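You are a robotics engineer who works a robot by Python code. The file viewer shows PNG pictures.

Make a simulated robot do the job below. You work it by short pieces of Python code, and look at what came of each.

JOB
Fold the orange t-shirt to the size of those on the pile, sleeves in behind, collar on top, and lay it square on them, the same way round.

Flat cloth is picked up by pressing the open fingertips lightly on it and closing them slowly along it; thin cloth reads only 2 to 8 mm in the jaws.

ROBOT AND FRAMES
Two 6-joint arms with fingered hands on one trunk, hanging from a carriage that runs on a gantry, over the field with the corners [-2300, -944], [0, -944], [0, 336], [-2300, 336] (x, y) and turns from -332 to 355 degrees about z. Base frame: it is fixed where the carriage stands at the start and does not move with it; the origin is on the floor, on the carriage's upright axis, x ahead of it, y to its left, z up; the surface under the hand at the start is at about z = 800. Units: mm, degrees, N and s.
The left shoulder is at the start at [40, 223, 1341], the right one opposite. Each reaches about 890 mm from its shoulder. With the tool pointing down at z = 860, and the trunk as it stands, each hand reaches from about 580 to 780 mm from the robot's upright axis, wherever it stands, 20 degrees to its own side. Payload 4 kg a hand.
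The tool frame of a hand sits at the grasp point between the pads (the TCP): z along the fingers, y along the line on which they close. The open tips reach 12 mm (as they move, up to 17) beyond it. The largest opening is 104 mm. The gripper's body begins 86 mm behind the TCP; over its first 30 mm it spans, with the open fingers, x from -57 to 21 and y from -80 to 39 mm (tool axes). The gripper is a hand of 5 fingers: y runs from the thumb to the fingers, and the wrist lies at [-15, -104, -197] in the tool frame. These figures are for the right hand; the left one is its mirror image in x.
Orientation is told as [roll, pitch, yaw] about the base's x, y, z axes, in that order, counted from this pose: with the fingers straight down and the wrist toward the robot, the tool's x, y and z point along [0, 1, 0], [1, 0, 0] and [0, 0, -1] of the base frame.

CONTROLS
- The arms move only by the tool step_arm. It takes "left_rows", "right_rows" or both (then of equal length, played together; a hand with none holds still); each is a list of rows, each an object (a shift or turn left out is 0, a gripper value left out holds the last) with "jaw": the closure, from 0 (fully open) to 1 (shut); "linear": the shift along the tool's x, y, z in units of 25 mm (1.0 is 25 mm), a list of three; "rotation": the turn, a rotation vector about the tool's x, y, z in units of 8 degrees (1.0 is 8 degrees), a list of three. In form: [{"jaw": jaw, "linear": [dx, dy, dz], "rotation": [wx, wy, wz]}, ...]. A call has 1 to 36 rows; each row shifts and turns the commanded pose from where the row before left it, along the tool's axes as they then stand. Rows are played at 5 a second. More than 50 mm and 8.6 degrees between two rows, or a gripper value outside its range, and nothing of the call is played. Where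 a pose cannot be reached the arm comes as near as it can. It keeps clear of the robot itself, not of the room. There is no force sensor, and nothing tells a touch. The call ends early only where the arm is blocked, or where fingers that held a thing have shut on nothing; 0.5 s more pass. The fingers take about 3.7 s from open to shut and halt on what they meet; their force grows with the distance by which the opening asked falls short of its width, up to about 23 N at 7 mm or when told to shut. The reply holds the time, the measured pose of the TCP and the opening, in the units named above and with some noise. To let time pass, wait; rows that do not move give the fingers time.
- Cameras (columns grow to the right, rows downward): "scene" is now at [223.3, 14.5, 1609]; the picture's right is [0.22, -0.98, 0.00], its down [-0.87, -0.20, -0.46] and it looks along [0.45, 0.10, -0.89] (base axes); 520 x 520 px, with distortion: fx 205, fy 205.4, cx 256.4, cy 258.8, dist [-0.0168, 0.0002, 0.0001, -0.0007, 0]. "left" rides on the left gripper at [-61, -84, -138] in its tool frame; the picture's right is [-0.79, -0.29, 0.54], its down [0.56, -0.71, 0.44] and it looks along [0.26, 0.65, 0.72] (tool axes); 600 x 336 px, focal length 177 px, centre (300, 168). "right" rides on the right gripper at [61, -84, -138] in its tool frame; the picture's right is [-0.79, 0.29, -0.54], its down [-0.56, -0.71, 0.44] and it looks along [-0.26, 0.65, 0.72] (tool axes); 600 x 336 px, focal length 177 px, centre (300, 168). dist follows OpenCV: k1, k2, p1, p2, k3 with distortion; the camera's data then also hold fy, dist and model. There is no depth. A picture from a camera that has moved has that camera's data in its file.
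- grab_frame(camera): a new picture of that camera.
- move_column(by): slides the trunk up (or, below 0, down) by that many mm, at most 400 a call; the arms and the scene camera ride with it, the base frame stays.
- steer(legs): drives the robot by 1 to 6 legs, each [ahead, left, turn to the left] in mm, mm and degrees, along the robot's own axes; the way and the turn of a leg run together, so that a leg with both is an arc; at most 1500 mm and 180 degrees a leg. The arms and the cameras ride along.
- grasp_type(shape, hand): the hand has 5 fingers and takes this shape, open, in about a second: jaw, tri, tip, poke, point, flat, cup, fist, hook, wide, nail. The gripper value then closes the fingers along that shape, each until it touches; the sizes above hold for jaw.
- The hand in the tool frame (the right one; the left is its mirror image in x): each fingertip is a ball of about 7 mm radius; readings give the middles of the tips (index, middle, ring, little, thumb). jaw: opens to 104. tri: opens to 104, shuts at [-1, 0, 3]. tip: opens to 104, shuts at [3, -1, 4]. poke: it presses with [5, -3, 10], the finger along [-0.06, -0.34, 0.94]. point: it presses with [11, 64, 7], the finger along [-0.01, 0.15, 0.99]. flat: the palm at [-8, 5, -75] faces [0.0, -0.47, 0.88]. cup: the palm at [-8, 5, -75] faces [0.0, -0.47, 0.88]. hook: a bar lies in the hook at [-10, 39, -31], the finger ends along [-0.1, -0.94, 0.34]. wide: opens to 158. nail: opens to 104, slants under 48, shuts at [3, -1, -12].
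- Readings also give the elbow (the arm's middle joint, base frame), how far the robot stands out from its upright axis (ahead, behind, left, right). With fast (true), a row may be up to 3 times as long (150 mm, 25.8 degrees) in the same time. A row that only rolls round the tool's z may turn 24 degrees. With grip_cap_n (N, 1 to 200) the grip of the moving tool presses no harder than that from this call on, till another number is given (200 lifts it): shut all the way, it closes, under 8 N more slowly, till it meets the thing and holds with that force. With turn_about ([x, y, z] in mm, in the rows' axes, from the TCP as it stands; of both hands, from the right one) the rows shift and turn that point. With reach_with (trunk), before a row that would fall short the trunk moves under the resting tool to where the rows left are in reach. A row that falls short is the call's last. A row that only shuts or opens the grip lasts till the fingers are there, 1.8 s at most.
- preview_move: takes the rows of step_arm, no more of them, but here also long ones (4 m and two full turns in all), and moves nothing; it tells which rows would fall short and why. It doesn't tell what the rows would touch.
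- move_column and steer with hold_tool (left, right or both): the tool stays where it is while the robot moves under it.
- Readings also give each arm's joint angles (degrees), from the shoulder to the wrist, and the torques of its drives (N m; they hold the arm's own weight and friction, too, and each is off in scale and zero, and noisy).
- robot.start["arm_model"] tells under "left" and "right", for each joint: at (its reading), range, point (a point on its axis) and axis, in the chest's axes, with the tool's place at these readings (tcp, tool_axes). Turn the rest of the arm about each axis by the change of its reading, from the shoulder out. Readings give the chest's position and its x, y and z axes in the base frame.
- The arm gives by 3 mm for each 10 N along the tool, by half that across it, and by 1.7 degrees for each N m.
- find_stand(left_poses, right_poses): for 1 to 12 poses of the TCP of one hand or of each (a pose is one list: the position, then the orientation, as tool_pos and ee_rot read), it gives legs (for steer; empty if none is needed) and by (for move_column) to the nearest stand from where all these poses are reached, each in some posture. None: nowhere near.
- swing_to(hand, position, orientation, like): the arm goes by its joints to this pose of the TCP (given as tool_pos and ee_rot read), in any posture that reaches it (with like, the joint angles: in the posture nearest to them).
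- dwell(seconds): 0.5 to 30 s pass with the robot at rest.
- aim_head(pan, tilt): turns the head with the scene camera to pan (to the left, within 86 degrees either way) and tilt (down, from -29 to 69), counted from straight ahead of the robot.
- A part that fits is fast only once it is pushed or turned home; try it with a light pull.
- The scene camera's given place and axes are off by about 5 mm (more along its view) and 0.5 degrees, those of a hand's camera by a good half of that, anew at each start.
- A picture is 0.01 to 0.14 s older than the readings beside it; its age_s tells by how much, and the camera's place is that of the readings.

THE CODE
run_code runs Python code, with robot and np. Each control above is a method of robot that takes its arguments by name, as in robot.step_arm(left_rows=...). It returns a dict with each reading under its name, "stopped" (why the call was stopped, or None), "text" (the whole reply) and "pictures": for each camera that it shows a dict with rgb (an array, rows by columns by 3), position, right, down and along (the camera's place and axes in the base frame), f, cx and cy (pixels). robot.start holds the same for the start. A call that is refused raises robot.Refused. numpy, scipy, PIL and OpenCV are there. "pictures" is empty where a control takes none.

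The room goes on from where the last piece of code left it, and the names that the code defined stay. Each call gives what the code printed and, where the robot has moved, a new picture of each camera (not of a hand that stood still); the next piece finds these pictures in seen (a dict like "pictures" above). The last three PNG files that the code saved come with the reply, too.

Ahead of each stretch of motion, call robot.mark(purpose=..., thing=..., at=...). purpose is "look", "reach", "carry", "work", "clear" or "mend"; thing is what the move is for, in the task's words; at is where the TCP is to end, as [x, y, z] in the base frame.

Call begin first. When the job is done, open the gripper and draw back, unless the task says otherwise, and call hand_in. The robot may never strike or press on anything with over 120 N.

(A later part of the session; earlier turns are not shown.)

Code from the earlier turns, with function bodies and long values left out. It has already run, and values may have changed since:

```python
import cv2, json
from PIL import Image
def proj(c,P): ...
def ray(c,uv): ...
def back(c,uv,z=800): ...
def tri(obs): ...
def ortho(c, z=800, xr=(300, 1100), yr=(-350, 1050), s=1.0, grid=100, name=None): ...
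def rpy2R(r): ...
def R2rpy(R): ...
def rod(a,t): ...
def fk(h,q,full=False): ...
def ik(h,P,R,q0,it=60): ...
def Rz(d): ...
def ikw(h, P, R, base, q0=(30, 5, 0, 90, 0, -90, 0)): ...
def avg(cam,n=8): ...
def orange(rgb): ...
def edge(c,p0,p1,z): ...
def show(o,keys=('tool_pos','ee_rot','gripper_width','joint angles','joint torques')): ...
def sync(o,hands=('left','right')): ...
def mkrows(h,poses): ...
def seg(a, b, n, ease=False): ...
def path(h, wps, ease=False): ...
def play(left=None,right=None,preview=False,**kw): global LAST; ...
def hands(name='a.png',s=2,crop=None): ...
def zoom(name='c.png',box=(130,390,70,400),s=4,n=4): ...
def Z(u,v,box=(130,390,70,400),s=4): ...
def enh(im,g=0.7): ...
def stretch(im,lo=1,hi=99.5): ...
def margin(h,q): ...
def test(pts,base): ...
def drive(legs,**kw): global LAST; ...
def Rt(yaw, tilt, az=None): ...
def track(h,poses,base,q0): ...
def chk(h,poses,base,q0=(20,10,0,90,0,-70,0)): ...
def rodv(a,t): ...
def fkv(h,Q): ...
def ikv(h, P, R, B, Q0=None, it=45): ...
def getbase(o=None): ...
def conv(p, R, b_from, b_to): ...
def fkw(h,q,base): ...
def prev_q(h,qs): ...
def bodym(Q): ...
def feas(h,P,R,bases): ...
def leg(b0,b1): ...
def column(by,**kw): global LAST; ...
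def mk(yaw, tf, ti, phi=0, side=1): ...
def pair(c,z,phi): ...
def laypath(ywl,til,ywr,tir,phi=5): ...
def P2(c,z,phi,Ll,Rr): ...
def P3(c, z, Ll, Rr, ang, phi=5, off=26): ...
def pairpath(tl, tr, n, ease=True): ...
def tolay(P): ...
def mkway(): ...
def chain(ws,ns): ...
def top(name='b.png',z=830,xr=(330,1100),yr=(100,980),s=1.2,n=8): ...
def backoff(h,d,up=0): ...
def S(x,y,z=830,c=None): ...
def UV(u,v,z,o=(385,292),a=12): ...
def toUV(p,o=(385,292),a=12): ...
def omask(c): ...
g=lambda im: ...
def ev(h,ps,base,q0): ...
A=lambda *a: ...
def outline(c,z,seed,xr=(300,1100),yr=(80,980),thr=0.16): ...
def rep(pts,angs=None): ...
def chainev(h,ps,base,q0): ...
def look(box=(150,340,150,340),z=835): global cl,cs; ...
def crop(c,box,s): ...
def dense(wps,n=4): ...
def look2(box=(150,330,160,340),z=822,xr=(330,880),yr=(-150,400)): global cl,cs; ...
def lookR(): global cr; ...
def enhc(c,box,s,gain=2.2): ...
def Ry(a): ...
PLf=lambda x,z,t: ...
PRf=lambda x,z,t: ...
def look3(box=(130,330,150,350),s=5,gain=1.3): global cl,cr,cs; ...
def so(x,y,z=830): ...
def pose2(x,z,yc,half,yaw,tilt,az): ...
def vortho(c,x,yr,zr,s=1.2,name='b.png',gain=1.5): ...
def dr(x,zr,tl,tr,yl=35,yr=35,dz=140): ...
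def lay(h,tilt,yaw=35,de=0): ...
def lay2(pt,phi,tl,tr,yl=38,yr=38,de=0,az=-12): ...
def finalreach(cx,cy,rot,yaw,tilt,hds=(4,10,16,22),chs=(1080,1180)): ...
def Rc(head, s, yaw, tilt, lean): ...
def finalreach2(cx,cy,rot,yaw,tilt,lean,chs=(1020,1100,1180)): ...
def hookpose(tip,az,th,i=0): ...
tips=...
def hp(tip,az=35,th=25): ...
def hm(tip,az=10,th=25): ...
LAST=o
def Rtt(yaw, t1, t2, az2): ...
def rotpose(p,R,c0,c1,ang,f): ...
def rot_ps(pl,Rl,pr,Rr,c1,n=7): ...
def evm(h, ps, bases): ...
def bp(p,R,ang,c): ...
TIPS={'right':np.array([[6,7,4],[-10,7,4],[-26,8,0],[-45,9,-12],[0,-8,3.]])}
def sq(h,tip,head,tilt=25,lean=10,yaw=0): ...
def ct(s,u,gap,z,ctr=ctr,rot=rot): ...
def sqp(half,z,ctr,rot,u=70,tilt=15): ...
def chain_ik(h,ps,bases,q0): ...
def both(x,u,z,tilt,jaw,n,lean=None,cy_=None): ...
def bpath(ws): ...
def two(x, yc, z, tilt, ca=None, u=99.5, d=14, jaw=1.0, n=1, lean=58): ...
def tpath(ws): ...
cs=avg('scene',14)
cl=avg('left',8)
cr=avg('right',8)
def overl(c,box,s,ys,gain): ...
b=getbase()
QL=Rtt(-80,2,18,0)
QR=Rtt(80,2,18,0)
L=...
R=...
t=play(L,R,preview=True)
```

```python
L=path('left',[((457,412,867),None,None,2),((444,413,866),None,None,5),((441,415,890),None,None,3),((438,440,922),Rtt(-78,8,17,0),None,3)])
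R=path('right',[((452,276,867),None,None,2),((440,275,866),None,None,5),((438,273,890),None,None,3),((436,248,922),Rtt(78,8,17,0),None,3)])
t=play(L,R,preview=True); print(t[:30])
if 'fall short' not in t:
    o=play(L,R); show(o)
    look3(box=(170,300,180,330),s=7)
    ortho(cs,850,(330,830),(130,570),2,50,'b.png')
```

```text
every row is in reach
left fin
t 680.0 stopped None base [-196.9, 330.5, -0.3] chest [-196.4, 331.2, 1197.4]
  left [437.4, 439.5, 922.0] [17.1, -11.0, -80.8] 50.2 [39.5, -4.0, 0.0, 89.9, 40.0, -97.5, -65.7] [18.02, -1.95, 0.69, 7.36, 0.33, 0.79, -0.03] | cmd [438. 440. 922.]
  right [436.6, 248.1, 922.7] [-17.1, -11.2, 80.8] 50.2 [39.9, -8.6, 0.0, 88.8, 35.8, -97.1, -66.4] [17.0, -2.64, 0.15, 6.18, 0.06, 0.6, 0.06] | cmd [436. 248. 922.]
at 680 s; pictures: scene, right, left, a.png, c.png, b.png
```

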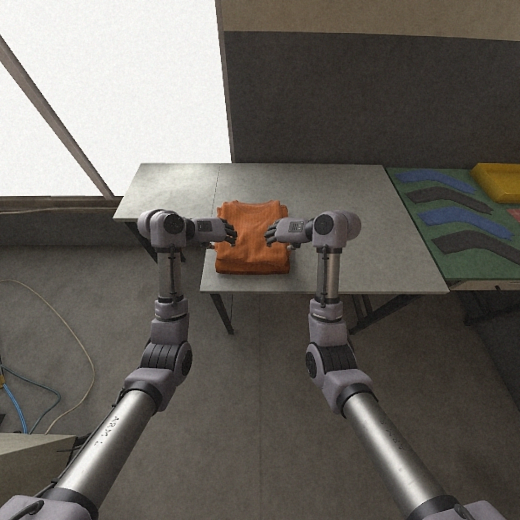

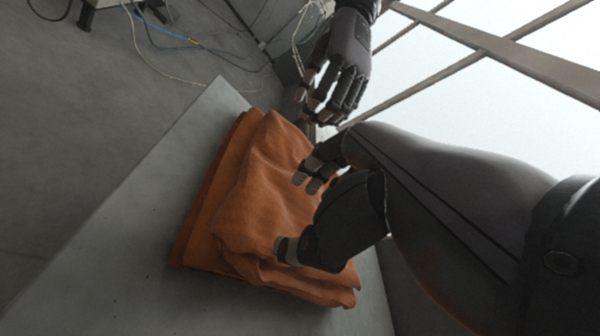

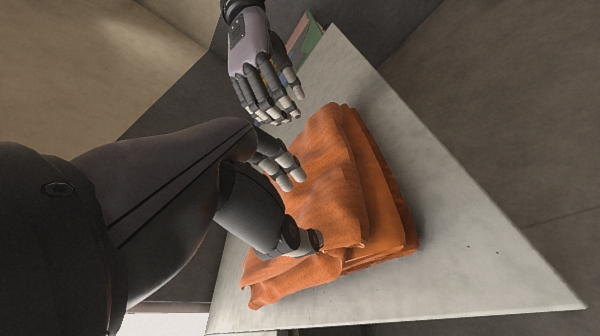

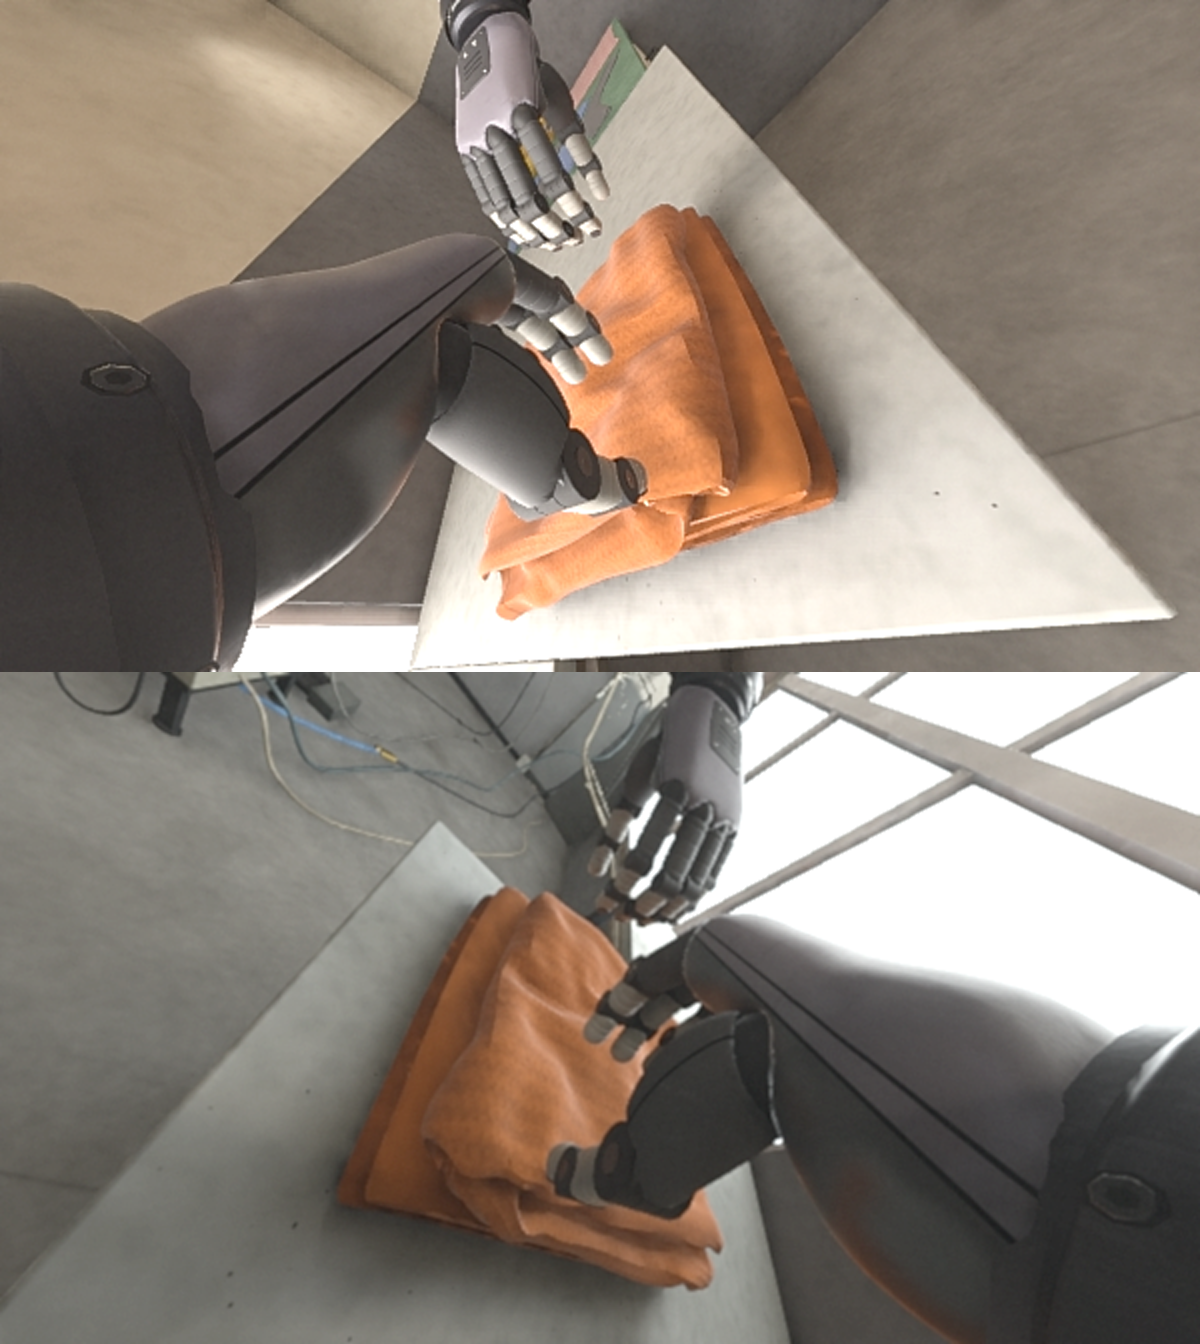

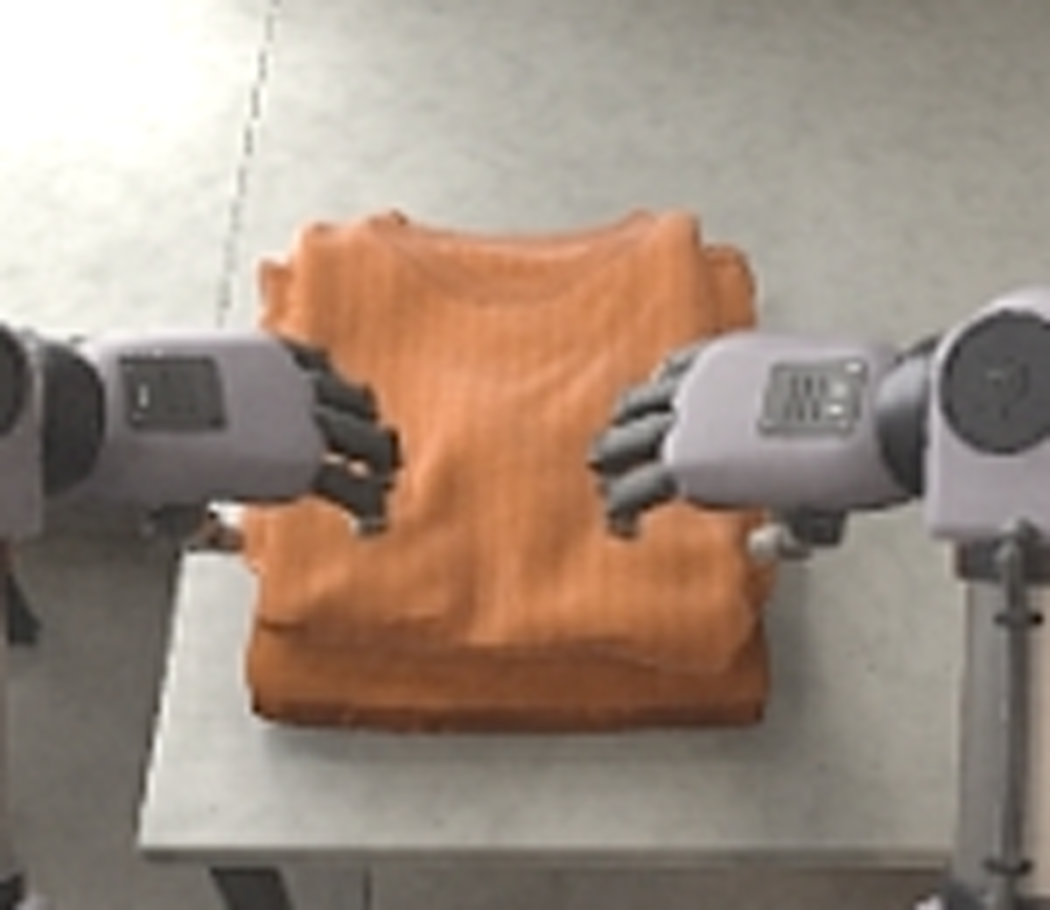

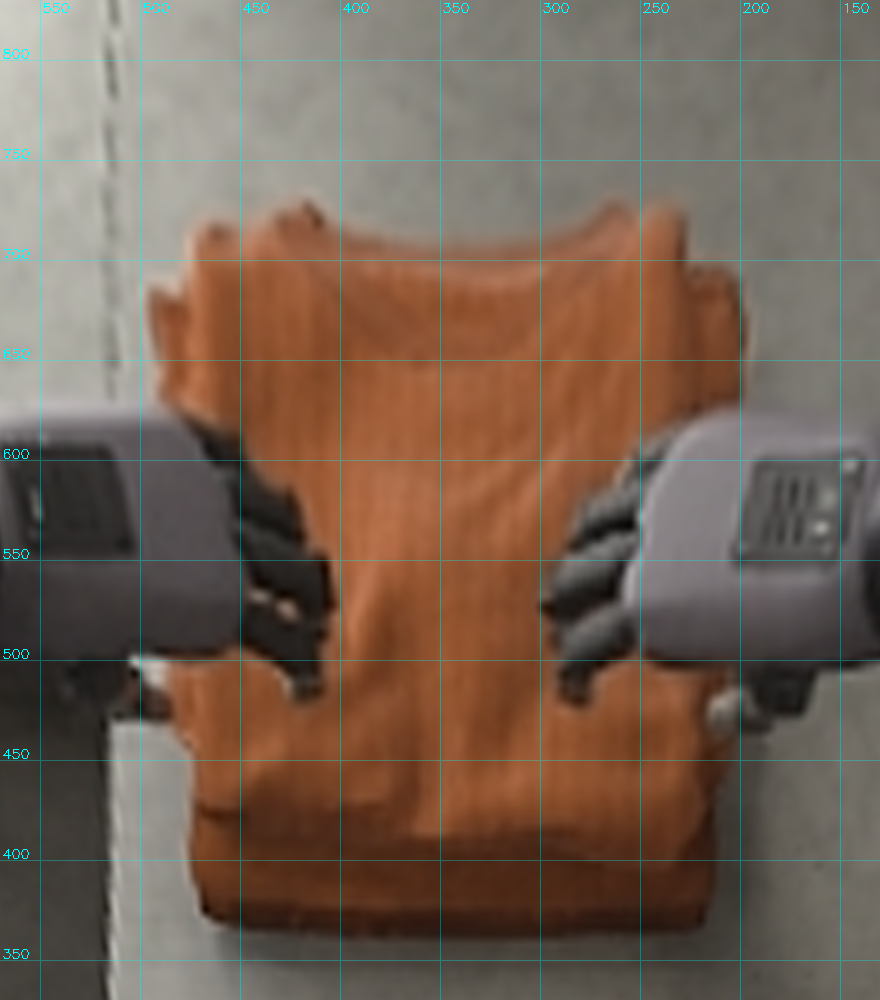

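```python
import itertools
cT=(666,759)
res=[]
hds=[5,9,13,17,21]; chs=[1080,1120,1160,1200]
bases=[(-3,333,hd,ch) for hd in hds for ch in chs]
cfg=list(itertools.product((30,50),(0,12,24),(15,25,35),(5,15)))
def sqh(h,u,hh,tilt,lean,half=140,z=817.5,ctr=cT,rot=0):
    s=1 if h=='left' else -1
    return sq(h,A(ctr[0],ctr[1],0)+Rz(rot)@A(u,s*half,z),rot+hh,tilt,lean)
M={}
for h in ('left','right'):
    M[h]=evm(h,[sqh(h,*c) for c in cfg],bases)[0]
for i,b_ in enumerate(bases):
    out=[]
    for h in ('left','right'):
        ok=[(c,round(float(m),1)) for c,m in zip(cfg,M[h][i]) if m>2]
        ok.sort(key=lambda t:(t[0][2],-t[0][0],t[0][1]))
        out.append((len(ok),ok[:3],round(float(M[h][i].max()),1)))
    print(b_[2:],out)
```

```text
(5, 1080) [(31, [((50, 12, 15, 5), 40.7), ((50, 12, 15, 15), 27.8), ((50, 24, 15, 5), 43.7)], 52.4), (0, [], -188.4)]
(5, 1120) [(29, [((50, 12, 15, 5), 35.0), ((50, 24, 15, 5), 42.1), ((50, 24, 15, 15), 40.1)], 51.4), (0, [], -171.9)]
(5, 1160) [(26, [((50, 12, 15, 5), 22.7), ((50, 24, 15, 5), 34.8), ((50, 24, 15, 15), 31.1)], 47.2), (0, [], -44.7)]
(5, 1200) [(18, [((50, 24, 15, 5), 20.2), ((30, 12, 15, 5), 30.2), ((30, 24, 15, 5), 38.5)], 43.4), (0, [], -39.6)]
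(9, 1080) [(29, [((50, 12, 15, 5), 27.7), ((50, 24, 15, 5), 37.3), ((50, 24, 15, 15), 35.1)], 48.2), (0, [], -137.5)]
(9, 1120) [(25, [((50, 24, 15, 5), 31.2), ((50, 24, 15, 15), 26.9), ((30, 12, 15, 5), 38.0)], 46.1), (0, [], -121.8)]
(9, 1160) [(19, [((50, 24, 15, 5), 16.8), ((30, 12, 15, 5), 28.7), ((30, 24, 15, 5), 37.6)], 41.2), (0, [], -17.2)]
(9, 1200) [(11, [((30, 24, 15, 5), 26.0), ((30, 24, 15, 15), 14.4), ((50, 24, 25, 5), 21.9)], 39.7), (0, [], -0.5)]
(13, 1080) [(22, [((50, 24, 15, 5), 22.4), ((30, 12, 15, 5), 31.5), ((30, 24, 15, 5), 34.3)], 42.9), (0, [], -88.2)]
(13, 1120) [(18, [((30, 12, 15, 5), 21.1), ((30, 24, 15, 5), 34.0), ((30, 24, 15, 15), 30.7)], 38.8), (0, [], -76.2)]
(13, 1160) [(11, [((30, 24, 15, 5), 23.4), ((50, 24, 25, 5), 22.1), ((30, 12, 25, 5), 32.7)], 37.4), (0, [], -23.9)]
(13, 1200) [(6, [((30, 24, 25, 5), 26.4), ((30, 24, 25, 15), 15.2), ((50, 24, 35, 5), 11.4)], 31.0), (1, [((50, 24, 35, 5), 4.3)], 4.3)]
(17, 1080) [(15, [((30, 24, 15, 5), 26.4), ((30, 24, 15, 15), 20.0), ((50, 24, 25, 5), 28.7)], 36.4), (0, [], -39.9)]
(17, 1120) [(11, [((30, 24, 15, 5), 10.1), ((50, 24, 25, 5), 15.2), ((30, 12, 25, 5), 29.1)], 34.2), (0, [], -29.5)]
(17, 1160) [(6, [((30, 24, 25, 5), 26.1), ((30, 24, 25, 15), 14.4), ((50, 24, 35, 5), 9.6)], 32.7), (0, [], -10.1)]
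(17, 1200) [(1, [((30, 24, 35, 5), 18.1)], 18.1), (0, [], 1.6)]
(21, 1080) [(8, [((30, 12, 25, 5), 15.3), ((30, 24, 25, 5), 25.0), ((30, 24, 25, 15), 28.4)], 30.0), (0, [], -0.1)]
(21, 1120) [(4, [((30, 24, 25, 5), 21.3), ((30, 12, 35, 5), 25.8), ((30, 24, 35, 5), 24.9)], 29.2), (0, [], 0.1)]
(21, 1160) [(1, [((30, 24, 35, 5), 18.0)], 18.0), (0, [], 0.7)]
(21, 1200) [(0, [], -14.6), (0, [], 1.9)]
at 680 s; pictures: none, as the robot has not moved
```

```python
print([ (j.get('range')) for j in robot.start['arm_model']['right']['joints']] if 'joints' in robot.start['arm_model']['right'] else robot.start['arm_model']['right'])
hds=[13,17,21,25]; chs=[1080,1130,1180,1230]
bases=[(-3,333,hd,ch) for hd in hds for ch in chs]
cfgR=list(itertools.product((35,70,110),(0,20,40),(0,15,30),(5,18,30)))
MR,QR_=evm('right',[sqh('right',*c) for c in cfgR],bases)
for i,b_ in enumerate(bases):
    j=np.argsort(-MR[i])[:4]
    print(b_[2:],[(cfgR[k],round(float(MR[i,k]),1)) for k in j],QR_[i,j[0]].round(0))
```

```text
{'at': [30.56, 16.1, 0.0, 121.82, -162.44, 114.21, -170.82], 'range': [[-66.0, 170.0], [-23.0, 147.0], [0.0, 0.0], [2.0, 144.0], [-164.0, 164.0], [-115.0, 115.0], [-172.0, 172.0]], 'point': [[40.0, -152.3, 0.0], [40.0, -223.0, 0.0], [90.4, -251.6, -85.4], [234.2, -318.4, -269.3], [307.3, -311.1, -196.6], [398.9, -218.6, -20.3], [431.9, -218.6, -64.3]], 'axis': [[0.0, -1.0, 0.0], [-0.8611, 0.0, -0.5085], [0.0, 0.0, 0.0], [-0.141, -0.9608, 0.2387], [0.4741, 0.1462, 0.8682], [-0.1278, 0.9871, -0.0964], [0.6001, -0.0005, -0.8]], 'slides': [False, False, False, False, False, False, False], 'tcp': [502.9, -203.7, -217.8], 'tool_axes': [[-0.0002, 1.0, -0.0007], [1.0, 0.0002, -0.0022], [-0.0022, -0.0007, -1.0]]}
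(13, 1080) [((35, 40, 30, 30), 4.2), ((70, 40, 30, 18), 2.3), ((35, 40, 15, 30), -3.5), ((70, 20, 15, 30), -8.8)] [ 57. -19.   0.  43.  43. -47. -29.]
(13, 1130) [((35, 40, 30, 30), 6.2), ((35, 40, 15, 18), 0.2), ((35, 40, 30, 18), -1.0), ((70, 20, 30, 30), -1.6)] [ 61. -17.   0.  26.  56. -39. -43.]
(13, 1180) [((35, 40, 30, 18), 2.2), ((70, 0, 30, 30), -7.1), ((70, 20, 30, 30), -10.0), ((35, 0, 30, 30), -14.5)] [ 55. -21.   0.  30.  40. -29. -40.]
(13, 1230) [((35, 20, 30, 30), -2.6), ((35, 0, 30, 30), -11.0), ((35, 40, 30, 5), -13.1), ((35, 20, 30, 5), -17.6)] [ 56. -20.   0.  17.  66. -11. -54.]
(17, 1080) [((70, 40, 30, 30), 10.9), ((35, 40, 15, 30), 6.9), ((35, 40, 30, 30), 6.5), ((70, 40, 30, 18), 5.4)] [ 66. -12.   0.  27.  54. -42. -37.]
(17, 1130) [((35, 40, 30, 30), 8.0), ((35, 40, 15, 30), 8.0), ((70, 40, 30, 18), 6.6), ((70, 20, 15, 30), 3.4)] [ 52. -14.   0.  43.  48. -44. -33.]
(17, 1180) [((35, 40, 15, 18), 4.3), ((70, 0, 30, 30), 4.2), ((70, 20, 30, 30), 4.1), ((35, 40, 30, 18), 2.7)] [ 62. -19.   0.  22.  23. -38. -19.]
(17, 1230) [((35, 20, 15, 30), 3.2), ((35, 0, 30, 30), 2.5), ((35, 20, 30, 30), 0.7), ((35, 0, 30, 18), -0.2)] [ 56. -20.   0.  20.  18. -21.   1.]
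(21, 1080) [((70, 40, 30, 30), 14.0), ((110, 40, 30, 18), 12.4), ((35, 40, 15, 30), 10.4), ((110, 20, 15, 30), 9.3)] [ 57.  -9.   0.  44.  48. -47. -28.]
(21, 1130) [((70, 40, 30, 30), 15.4), ((35, 40, 15, 30), 11.1), ((35, 40, 30, 30), 9.9), ((110, 20, 30, 30), 9.6)] [ 61.  -8.   0.  29.  59. -40. -42.]
(21, 1180) [((35, 40, 15, 30), 12.3), ((35, 40, 30, 30), 12.1), ((70, 40, 30, 18), 11.2), ((70, 20, 15, 30), 7.7)] [ 61. -11.   0.  24.  43. -44. -26.]
(21, 1230) [((70, 20, 30, 30), 11.6), ((35, 40, 15, 18), 8.8), ((70, 40, 30, 5), 7.5), ((35, 40, 30, 18), 7.3)] [ 57. -11.   0.  18.  69. -12. -52.]
(25, 1080) [((70, 40, 30, 30), 17.0), ((70, 40, 15, 30), 16.9), ((110, 40, 30, 18), 15.8), ((35, 40, 0, 30), 14.2)] [ 52.  -5.   0.  54.  46. -49. -22.]
(25, 1130) [((70, 40, 30, 30), 18.0), ((70, 40, 15, 30), 17.5), ((110, 40, 30, 18), 16.7), ((35, 40, 0, 30), 14.6)] [ 53.  -4.   0.  45.  53. -44. -32.]
(25, 1180) [((35, 40, 15, 30), 14.8), ((110, 20, 30, 30), 14.4), ((35, 40, 30, 30), 13.9), ((110, 0, 30, 30), 13.7)] [ 52.  -7.   0.  42.  38. -50. -18.]
(25, 1230) [((35, 40, 30, 30), 17.3), ((70, 40, 30, 18), 16.7), ((70, 20, 15, 30), 11.8), ((70, 0, 30, 30), 10.3)] [ 50.  -4.   0.  33.  68. -37. -52.]
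at 680 s; pictures: none, as the robot has not moved
```

```python
print(robot.start['text'][:1500])
hds=[17,19,21,23]; chs=[1030,1060,1090]
bases=[(-3,333,hd,ch) for hd in hds for ch in chs]
cfgR=list(itertools.product((40,60),(20,30,40),(15,25),(20,)))
cfgL=list(itertools.product((28,40),(5,12,20),(15,25),(5,12)))
MR,QR_=evm('right',[sqh('right',*c) for c in cfgR],bases)
ML,QL_=evm('left',[sqh('left',*c) for c in cfgL],bases)
for i,b_ in enumerate(bases):
    print(b_[2:],'R',[(cfgR[k],round(float(MR[i,k]))) for k in range(len(cfgR)) if MR[i,k]>3])
    print('      L',[(cfgL[k],round(float(ML[i,k]))) for k in range(len(cfgL)) if ML[i,k]>12 and cfgL[k][1]<15])
```

```text
clock: 0.0
left_tool_pos: [557.6, 275.8, 1091.3]
left_ee_rot: [-0.1, 0.0, 0.0]
left_gripper_width: 103.6
left_shape: jaw
left_fingertips: [[-11.0, 57.9, 3.4], [9.9, 59.1, 4.3], [30.7, 58.5, 0.7], [55.2, 55.5, -17.4], [0.7, -58.8, 1.7]]
left_joint angles: [30.8, 1.2, 0.0, 112.0, 1.3, -105.8, 0.5]
left_joint torques: [15.88, 0.06, 0.66, 6.33, -0.43, 1.03, -0.05]
left_elbow: [242.0, 230.0, 1061.0]
right_tool_pos: [502.7, -203.7, 1122.7]
right_ee_rot: [0.0, 0.1, 0.0]
right_gripper_width: 103.6
right_shape: jaw
right_fingertips: [[11.2, 58.1, 2.8], [-10.1, 58.4, 4.2], [-31.0, 58.9, -0.2], [-55.6, 55.3, -17.4], [-0.7, -58.5, 2.4]]
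right_joint angles: [30.6, 16.1, 0.0, 121.8, -162.4, 114.2, -170.8]
right_joint torques: [13.41, 2.46, 0.21, 3.7, 0.28, -0.88, 0.05]
right_elbow: [234.0, -318.0, 1071.0]
trunk travel left (down, up): [-514.0, 286.0]
robot x, y, heading: [2.9, -1.5, -0.2]
stands out: [630.0, 90.0, 340.0, 380.0]
chest position: [-0.3, -0.0, 1340.5]
chest axes: [[1.0, 0.0, 0.0], [0.0, 1.0, 0.0], [0.0, 0.0, 1.0]]
head pan, tilt: [12.8, 62.6]
(17, 1030) R [((60, 40, 15, 20), 5), ((60, 40, 25, 20), 4)]
      L [((28, 5, 25, 5), 36), ((28, 12, 15, 5), 20), ((28, 12, 25, 5), 34), ((28, 12, 25, 12), 36), ((40, 5, 25, 5), 23), ((40, 12, 25, 5), 33), ((40, 12, 25, 12), 27)]
(17, 1060) R [((40, 40, 15, 20), 3), ((60, 40, 15, 20), 5), ((60, 40, 25, 20), 5)]
      L [((28, 5, 25, 5), 32), ((28, 12, 25, 5), 34), ((28, 12, 25, 12), 34), ((40, 12, 25, 5), 33), ((40, 12, 25, 12), 16)]
(17, 1090) R [((40, 40, 15, 20), 4), ((60, 40, 15, 20), 6), ((60, 40, 25, 20), 5)]
      L [((28, 5, 25, 5), 25), ((28, 12, 25, 5), 34), ((28, 12, 25, 12), 27), ((40, 12, 25, 5), 27)]
(19, 1030) R [((40, 40, 15, 20), 5), ((40, 40, 25, 20), 4), ((60, 40, 15, 20), 6), ((60, 40, 25, 20), 6)]
      L [((28, 5, 25, 5), 28), ((28, 12, 25, 5), 31), ((28, 12, 25, 12), 31), ((40, 12, 25, 5), 29)]
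(19, 1060) R [((40, 40, 15, 20), 5), ((40, 40, 25, 20), 4), ((60, 30, 15, 20), 3), ((60, 40, 15, 20), 7), ((60, 40, 25, 20), 7)]
      L [((28, 5, 25, 5), 19), ((28, 12, 25, 5), 31), ((28, 12, 25, 12), 24), ((40, 12, 25, 5), 23)]
(19, 1090) R [((40, 40, 15, 20), 5), ((40, 40, 25, 20), 4), ((60, 30, 15, 20), 4), ((60, 40, 15, 20), 7), ((60, 40, 25, 20), 7)]
      L [((28, 12, 25, 5), 30)]
(21, 1030) R [((40, 40, 15, 20), 6), ((40, 40, 25, 20), 5), ((60, 30, 15, 20), 5), ((60, 40, 15, 20), 8), ((60, 40, 25, 20), 8)]
      L [((28, 12, 25, 5), 29), ((28, 12, 25, 12), 15), ((40, 12, 25, 5), 13)]
(21, 1060) R [((40, 40, 15, 20), 7), ((40, 40, 25, 20), 5), ((60, 30, 15, 20), 5), ((60, 40, 15, 20), 8), ((60, 40, 25, 20), 8)]
      L [((28, 12, 25, 5), 28)]
(21, 1090) R [((40, 40, 15, 20), 7), ((40, 40, 25, 20), 5), ((60, 30, 15, 20), 5), ((60, 40, 15, 20), 9), ((60, 40, 25, 20), 8)]
      L [((28, 12, 25, 5), 14)]
(23, 1030) R [((40, 30, 15, 20), 4), ((40, 40, 15, 20), 8), ((40, 40, 25, 20), 7), ((60, 20, 15, 20), 3), ((60, 30, 15, 20), 7), ((60, 30, 25, 20), 4), ((60, 40, 15, 20), 10), ((60, 40, 25, 20), 10)]
      L [((28, 12, 25, 5), 22)]
(23, 1060) R [((40, 30, 15, 20), 4), ((40, 40, 15, 20), 9), ((40, 40, 25, 20), 7), ((60, 30, 15, 20), 7), ((60, 30, 25, 20), 4), ((60, 40, 15, 20), 10), ((60, 40, 25, 20), 10)]
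      L []
(23, 1090) R [((40, 30, 15, 20), 4), ((40, 40, 15, 20), 9), ((40, 40, 25, 20), 7), ((60, 30, 15, 20), 7), ((60, 30, 25, 20), 4), ((60, 40, 15, 20), 11), ((60, 40, 25, 20), 10)]
      L []
at 680 s; pictures: none, as the robot has not moved
```

```python
CL=(31,8,25,8); CR=(55,38,15,20)
for bb in [(-3,333,19,1045),(-3,333,18,1045),(-3,333,19,1060),(-8,328,18,1045)]:
    print(bb)
    for h,c in (('left',CL),('right',CR)):
        ps=[sqh(h,*c,half=hf,z=z) for hf,z in ((162,900),(162,817.5),(139,817.5))]
        m,Q,pts=ev(h,ps,bb,[35,5,0,60,20,-80,-40])
        print('  ',h,m.round(0),Q[-1].round(0),'elbow',pts[-1,2].round(0))
for h,c in (('left',CL),('right',CR)):
    p,R_=sqh(h,*c); print(h,(p+TIPS[h]@R_.T).round(1), 'wrist',(p+R_@A(15 if h=='left' else -15,-104,-197)).round(0))
# plate corners from both hand cameras
cl=avg('left',8); cr=avg('right',8)
a=ortho(cl,833,(350,520),(420,540),5,20); b_=ortho(cr,833,(350,520),(150,270),5,20)
Image.fromarray(np.hstack([a,np.clip(b_*1.5,0,255).astype(np.uint8)])).save('a.png')
```

```text
(-3, 333, 19, 1045)
   left [ -6. -13.  22.] [ 73.  10.   0.  24.  40. -44. -34.] elbow [257. 724. 977.]
   right [7. 7. 5.] [ 63. -18.   0.  44.  16. -58.  -5.] elbow [362. 333. 923.]
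(-3, 333, 18, 1045)
   left [-3. -9. 29.] [ 70.  12.   0.  31.  38. -46. -30.] elbow [255. 724. 956.]
   right [6. 6. 4.] [ 64. -19.   0.  41.  16. -56.  -5.] elbow [362. 332. 930.]
(-3, 333, 19, 1060)
   left [ -7. -14.  15.] [ 75.  11.   0.  17.  43. -41. -38.] elbow [ 258.  725. 1003.]
   right [7. 7. 5.] [ 62. -18.   0.  43.  16. -56.  -6.] elbow [361. 332. 934.]
(-8, 328, 18, 1045)
   left [ -9. -16.  -3.] [ 75.  12.   0.  20.  41. -43. -35.] elbow [ 260.  724. 1014.]
   right [6. 6. 5.] [ 67. -18.   0.  36.  17. -54.  -6.] elbow [362. 328. 944.]
left [[697.  899.  817.5]
 [695.7 914.8 815.5]
 [693.6 931.1 817.5]
 [687.8 951.  826.3]
 [682.6 903.1 811.3]] wrist [509. 922. 948.]
right [[721.  619.  817.5]
 [731.4 608.  812.2]
 [742.6 596.  810.8]
 [755.9 578.5 815.7]
 [713.5 605.5 812.5]] wrist [654. 454. 964.]
at 680 s; pictures: a.png
```

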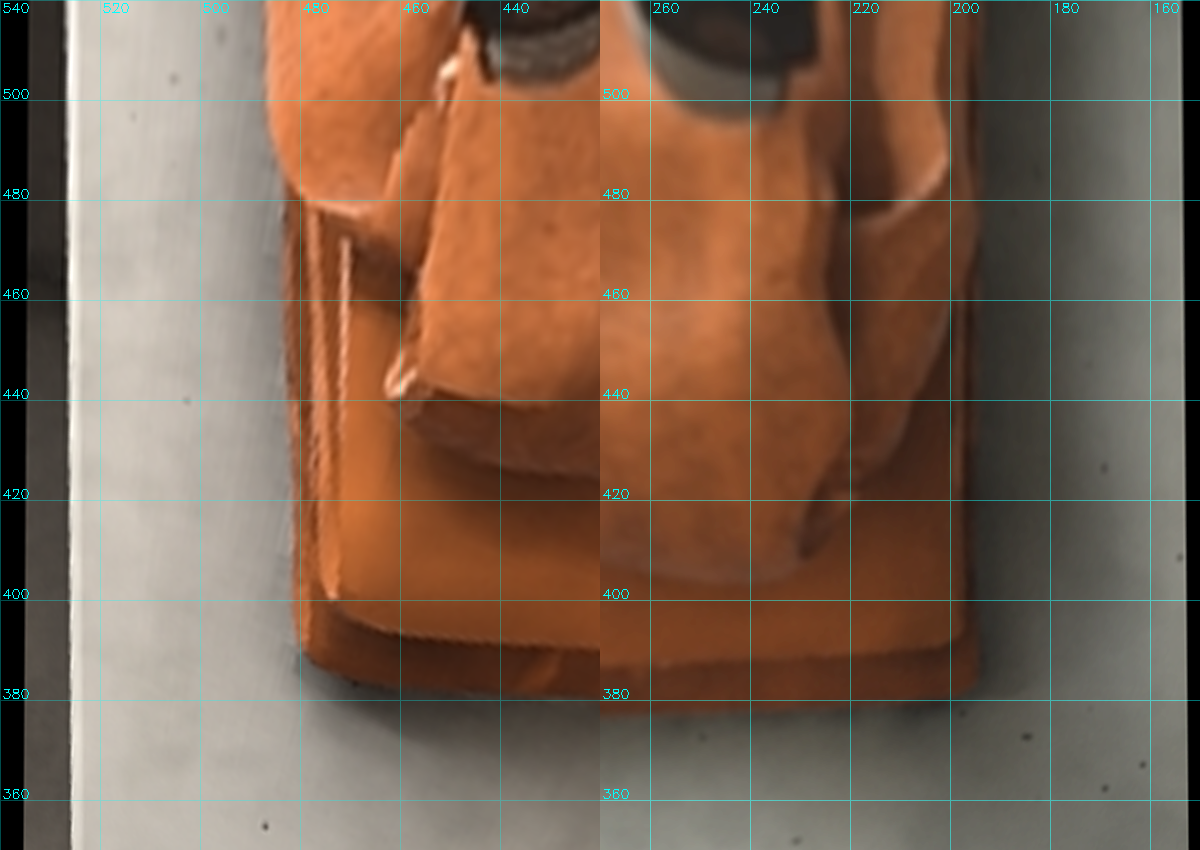

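```python
c0=(379,339.5)
bS=(-274,-74,18.5,1042)
for h,c in (('left',CL),('right',CR)):
    ps=[sqh(h,*c,half=hf,z=z,ctr=c0) for hf,z in ((161,895),(161,817.5),(139,817.5))]
    m,Q,pts=ev(h,ps,bS,[35,5,0,60,20,-80,-40]); print(h,m.round(0),Q[0].round(0))
b=getbase()
hl=conv(*sqh('left',*CL,half=161,z=895,ctr=c0),bS,b); hr=conv(*sqh('right',*CR,half=161,z=895,ctr=c0),bS,b)
print(hl[0],hr[0])
L=path('left',[(hl[0],hl[1],1.0,16)],ease=True); R=path('right',[(hr[0],hr[1],1.0,16)],ease=True)
for h,rows in (('left',L),('right',R)):
    rr=mkrows(h,rows); print(h,max(np.linalg.norm(r['linear']) for r in rr)*25,max(np.linalg.norm(r['rotation']) for r in rr)*8)
    print(chain_ik(h,[(r[0],r[1]) for r in rows],[b]*len(rows),LAST[h+'_joint angles'])[0].round(0))
print([np.round(np.linalg.norm(l[0]-r[0])) for l,r in zip(L,R)])
print(play(L,R,preview=True)[:700]); print(leg(b,bS))
```

```text
left [36. 36. 34.] [ 70.  13.   0.  43.  34. -58. -22.]
right [5. 6. 4.] [ 62. -18.   0.  61.  15. -74.  -1.]
[ 630.1  662.1 1050.3] [ 550.7  332.7 1050.2]
left 24.953810341371703 5.242743459369565
[16. 18. 20. 22. 24. 26. 28. 30. 32. 34. 34. 35. 35. 36. 36. 36.]
right 14.936260834895124 4.939678507931068
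[10. 10. 10.  9.  9.  9.  9.  8.  8.  8.  8.  7.  7.  6.  6.  5.]
[np.float64(197.0), np.float64(204.0), np.float64(212.0), np.float64(221.0), np.float64(231.0), np.float64(241.0), np.float64(252.0), np.float64(264.0), np.float64(275.0), np.float64(287.0), np.float64(298.0), np.float64(308.0), np.float64(318.0), np.float64(326.0), np.float64(333.0), np.float64(339.0)]
every row is in reach
left fingertips at the last pose, as now bent (base frame): [[657.0, 647.0, 1061.0], [662.0, 665.0, 1059.0], [665.0, 684.0, 1059.0], [665.0, 707.0, 1068.0], [601.0, 666.0, 1034.0]]
right fingertips at the last pose, as now bent (base frame): [[577.0, 351.0, 1057.0], [585.0, 336.0, 1051.0], [592.0, 318.0, 1048.0], [598.0, 295.0, 1053.0], [521.0, 323.0, 1039.0]]
[-141.25358983860477, -389.61001134823607, 18.826582406367752]
at 680 s; pictures: scene
```

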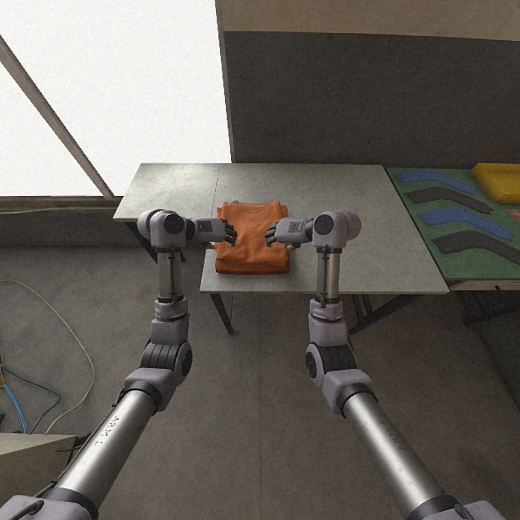

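```python
robot.mark(purpose='reach',thing='pile of folded shirts',at=[410,500,895])
o=play(L,R)
b=getbase()
o=drive([leg(b,bS)]); show(o)
robot.aim_head(pan=16,tilt=42)
o=column(1042-getbase()[3]); show(o); print(getbase()); print(tips(o,'left'),tips(o,'right'))
look3(box=(150,370,150,370),s=5)
ortho(cs,835,(330,830),(130,570),2,50,'b.png')
```

```text
t 686.6 stopped None base [-271.7, -78.6, 18.3] chest [-272.8, -75.6, 1197.4]
  left [403.6, 501.3, 1049.8] [-8.0, -25.0, 7.8] 0.0 [70.0, 12.7, 0.0, 43.6, 33.8, -58.1, -21.9] [23.14, 0.94, 0.76, 8.41, -0.21, 1.19, -0.09] | cmd [ 403.6  501.3 1049.8]
  right [434.7, 165.0, 1049.7] [19.7, -15.0, 37.9] 0.0 [61.9, -17.6, 0.0, 61.4, 14.3, -73.9, -1.0] [20.93, -3.21, 0.29, 6.67, -0.33, 0.83, 0.02] | cmd [ 434.7  165.  1049.7]
t 690.2 stopped None base [-271.6, -78.9, 18.3] chest [-272.5, -75.5, 1042.6]
  left [403.8, 501.5, 895.6] [-8.0, -25.0, 7.8] 0.0 [70.0, 12.7, 0.0, 43.7, 33.8, -58.1, -21.9] [22.94, 1.0, 0.8, 8.78, -0.06, 1.26, -0.12] | cmd [403.8 501.5 895.6]
  right [435.2, 165.2, 894.8] [19.7, -15.1, 37.9] 0.0 [61.9, -17.6, 0.0, 61.4, 14.3, -73.8, -1.0] [20.25, -3.42, 0.1, 6.33, -0.32, 0.93, 0.0] | cmd [435.2 165.2 894.8]
(-272.5, -75.5, 18.342545122395194, 1042.6)
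[[411.5 495.4 895.4]
 [408.3 511.2 891.9]
 [405.  527.4 892.8]
 [399.7 546.5 903.1]
 [401.1 500.8 892.3]] [[435.  174.2 894.4]
 [444.8 162.5 889.8]
 [454.8 149.3 886.2]
 [467.6 132.8 893. ]
 [431.7 162.6 891.5]]
at 690 s; pictures: scene, right, left, a.png, c.png, b.png
```

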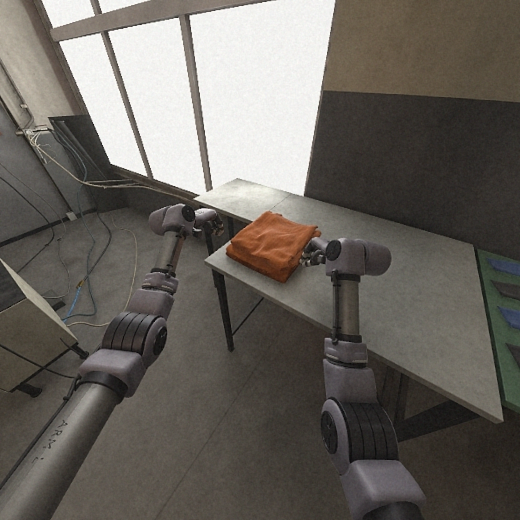

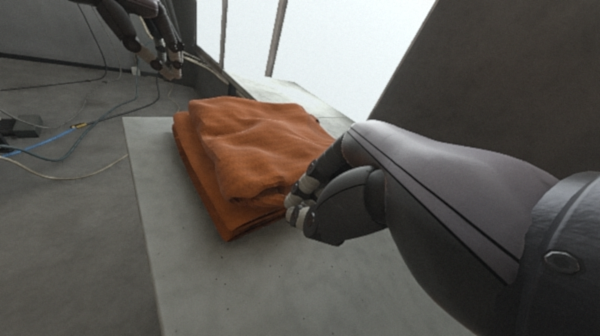

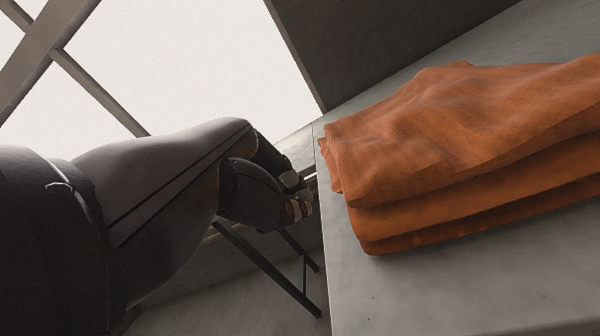

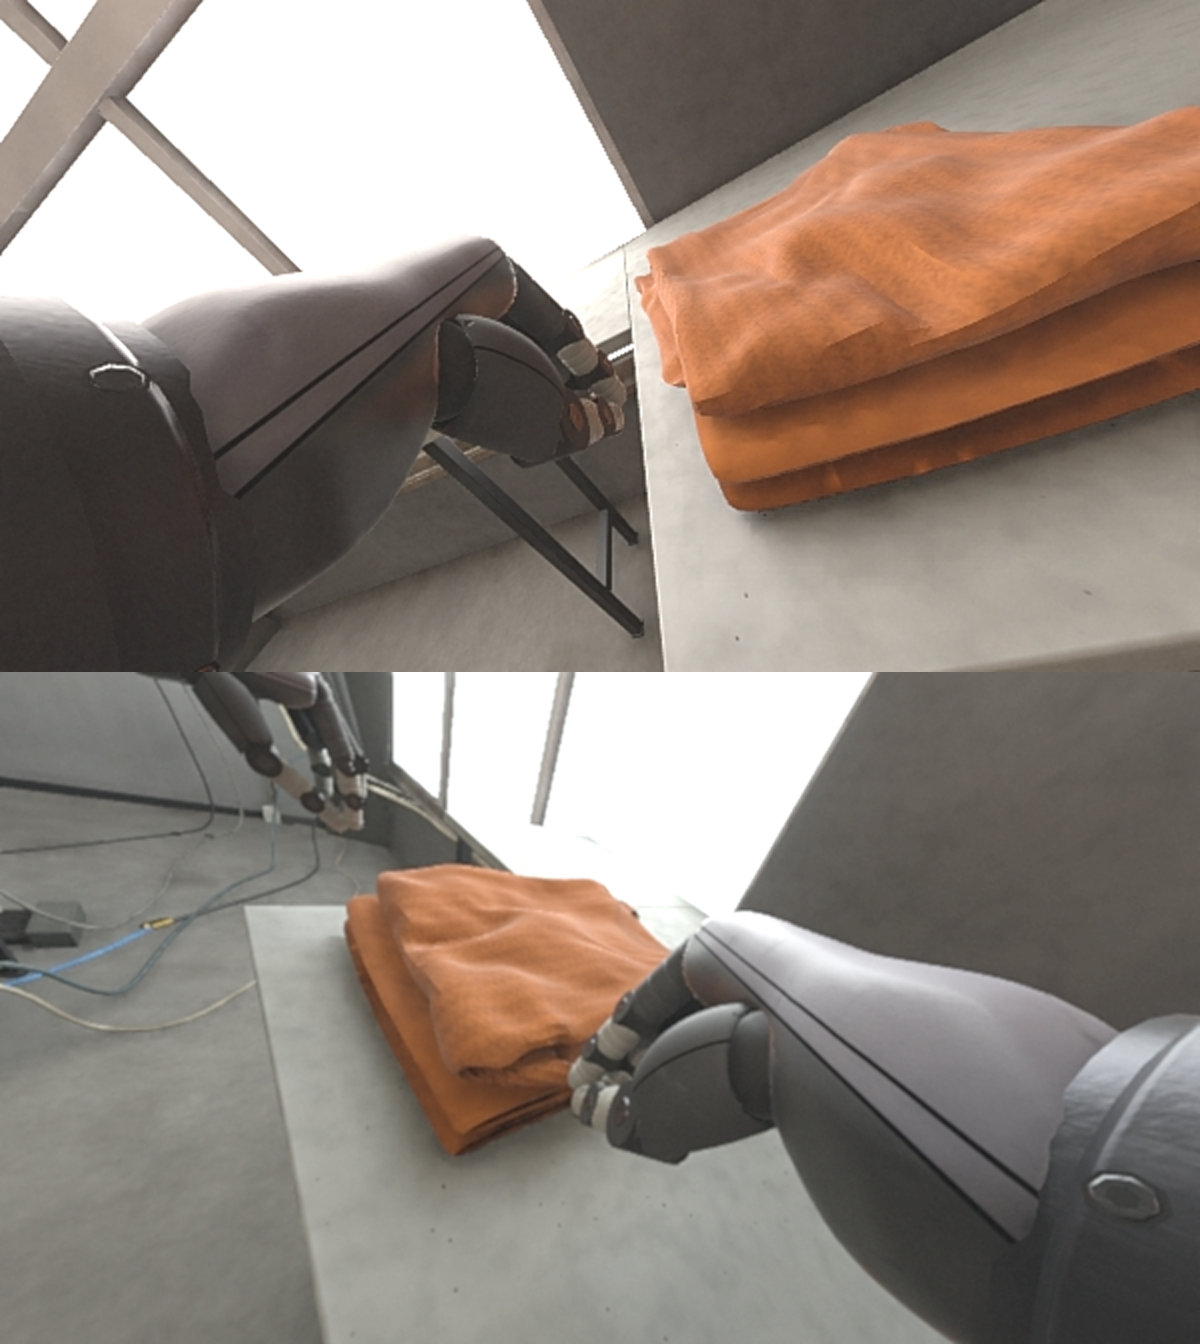

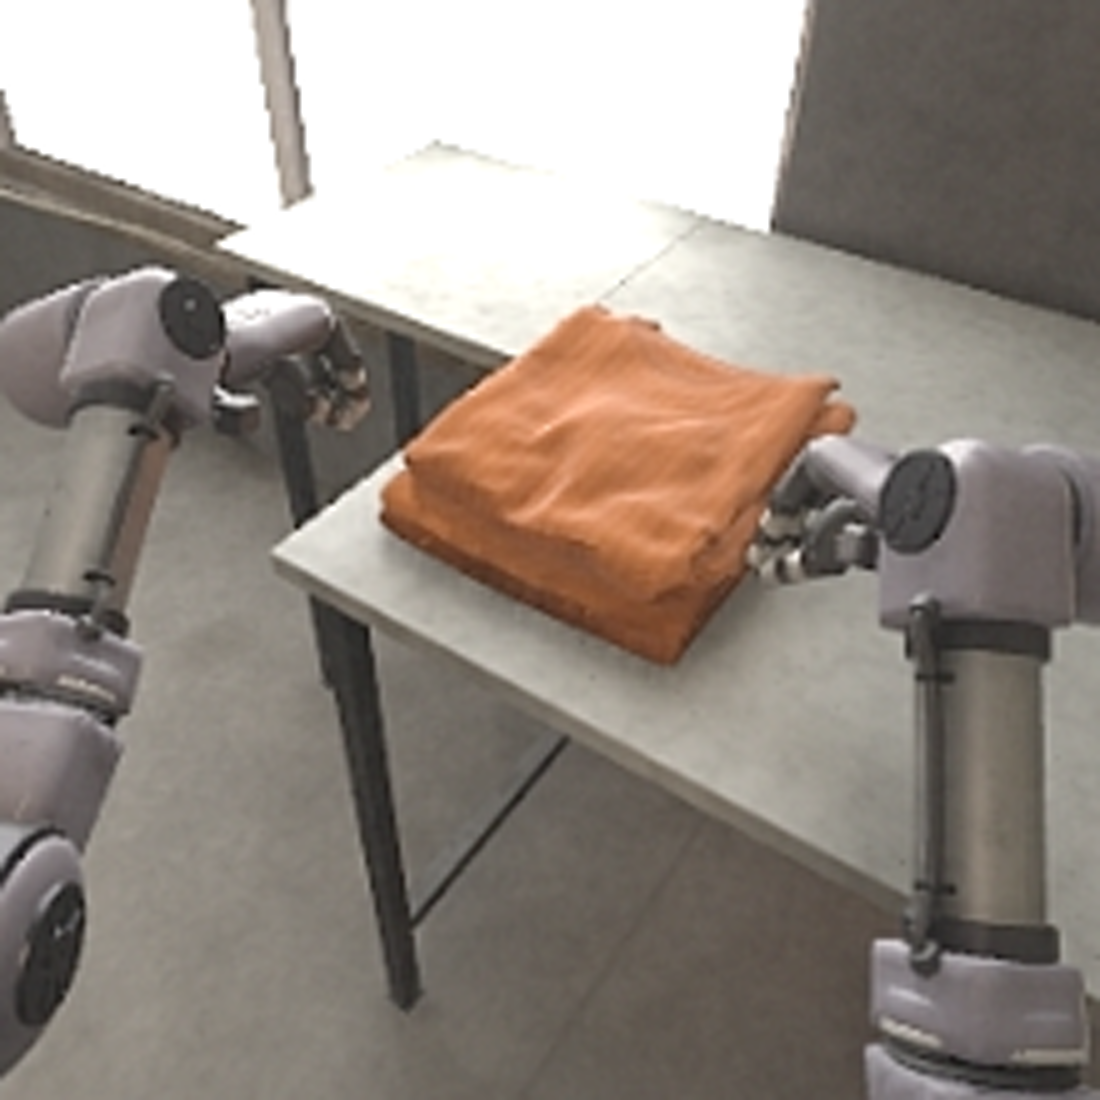

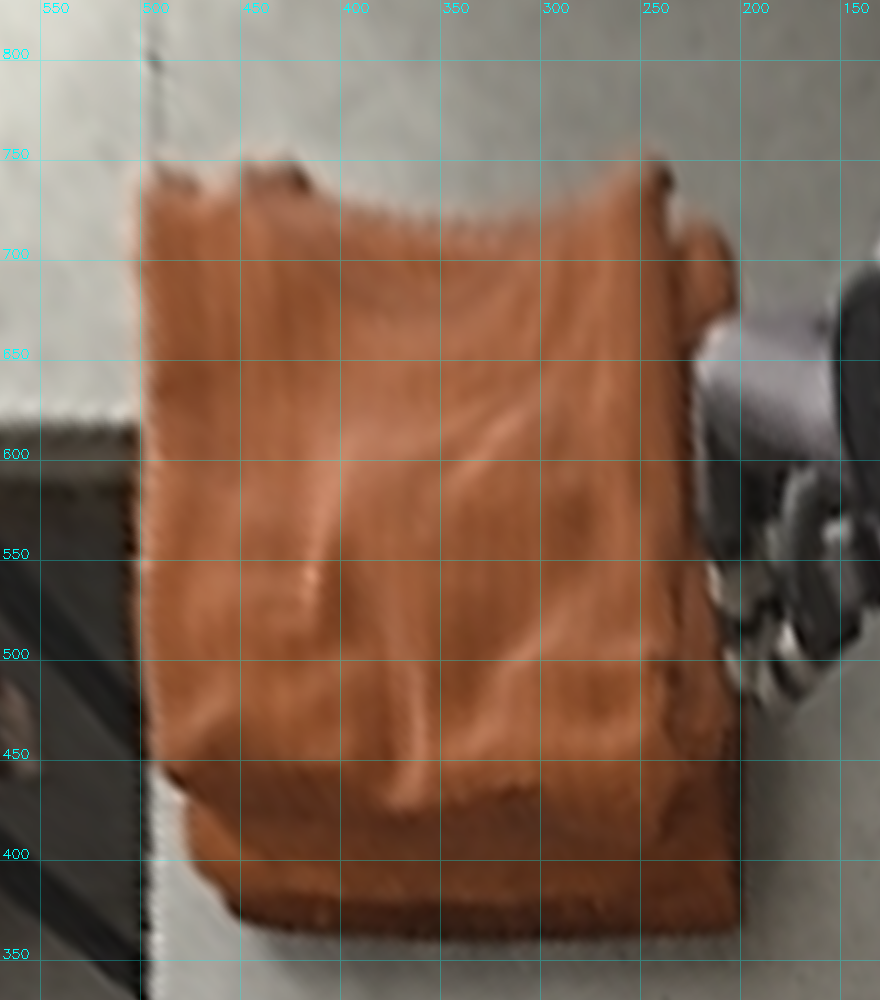

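```python
def grip(half,ctr=c0,rot=0,zl=817.5,zr=818.5,hr=None):
    return (sqh('left',*CL,half=half,z=zl,ctr=ctr,rot=rot),sqh('right',*CR,half=hr or half,z=zr,ctr=ctr,rot=rot))
robot.mark(purpose='reach',thing='pile of folded shirts',at=[403,487,818])
L,R=chain([grip(161,zl=835,zr=835),grip(157),grip(147)],[5,3,3])
t=play(L,R,preview=True); print(t[:30])
if 'fall short' not in t:
    o=play(L,R); show(o); print(tips(o,'left'),tips(o,'right'))
    look3(box=(190,320,190,350),s=7)
```

```text
every row is in reach
left fin
t 693.0 stopped None base [-271.7, -78.9, 18.3] chest [-272.7, -75.6, 1042.6]
  left [402.0, 491.2, 816.4] [-8.0, -25.0, 7.8] 0.0 [62.5, 12.0, 0.0, 44.5, 36.1, -51.8, -24.8] [23.44, 1.44, 0.61, 8.38, -0.12, 1.17, -0.15] | cmd [401.5 491.9 817.4]
  right [432.4, 182.9, 817.8] [19.7, -15.0, 37.9] 0.0 [56.9, -18.8, 0.0, 56.1, 13.7, -64.3, -4.4] [20.23, -4.08, 0.18, 7.3, -0.41, 0.78, 0.03] | cmd [432.6 182.5 818.3]
[[409.7 485.1 816.2]
 [406.5 500.9 812.7]
 [403.2 517.1 813.6]
 [397.9 536.2 823.9]
 [399.3 490.5 813.1]] [[432.2 191.9 817.4]
 [441.5 179.6 811.6]
 [452.  167.  809.2]
 [464.8 150.5 816. ]
 [428.4 181.4 815.1]]
at 693 s; pictures: scene, right, left, a.png, c.png
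```

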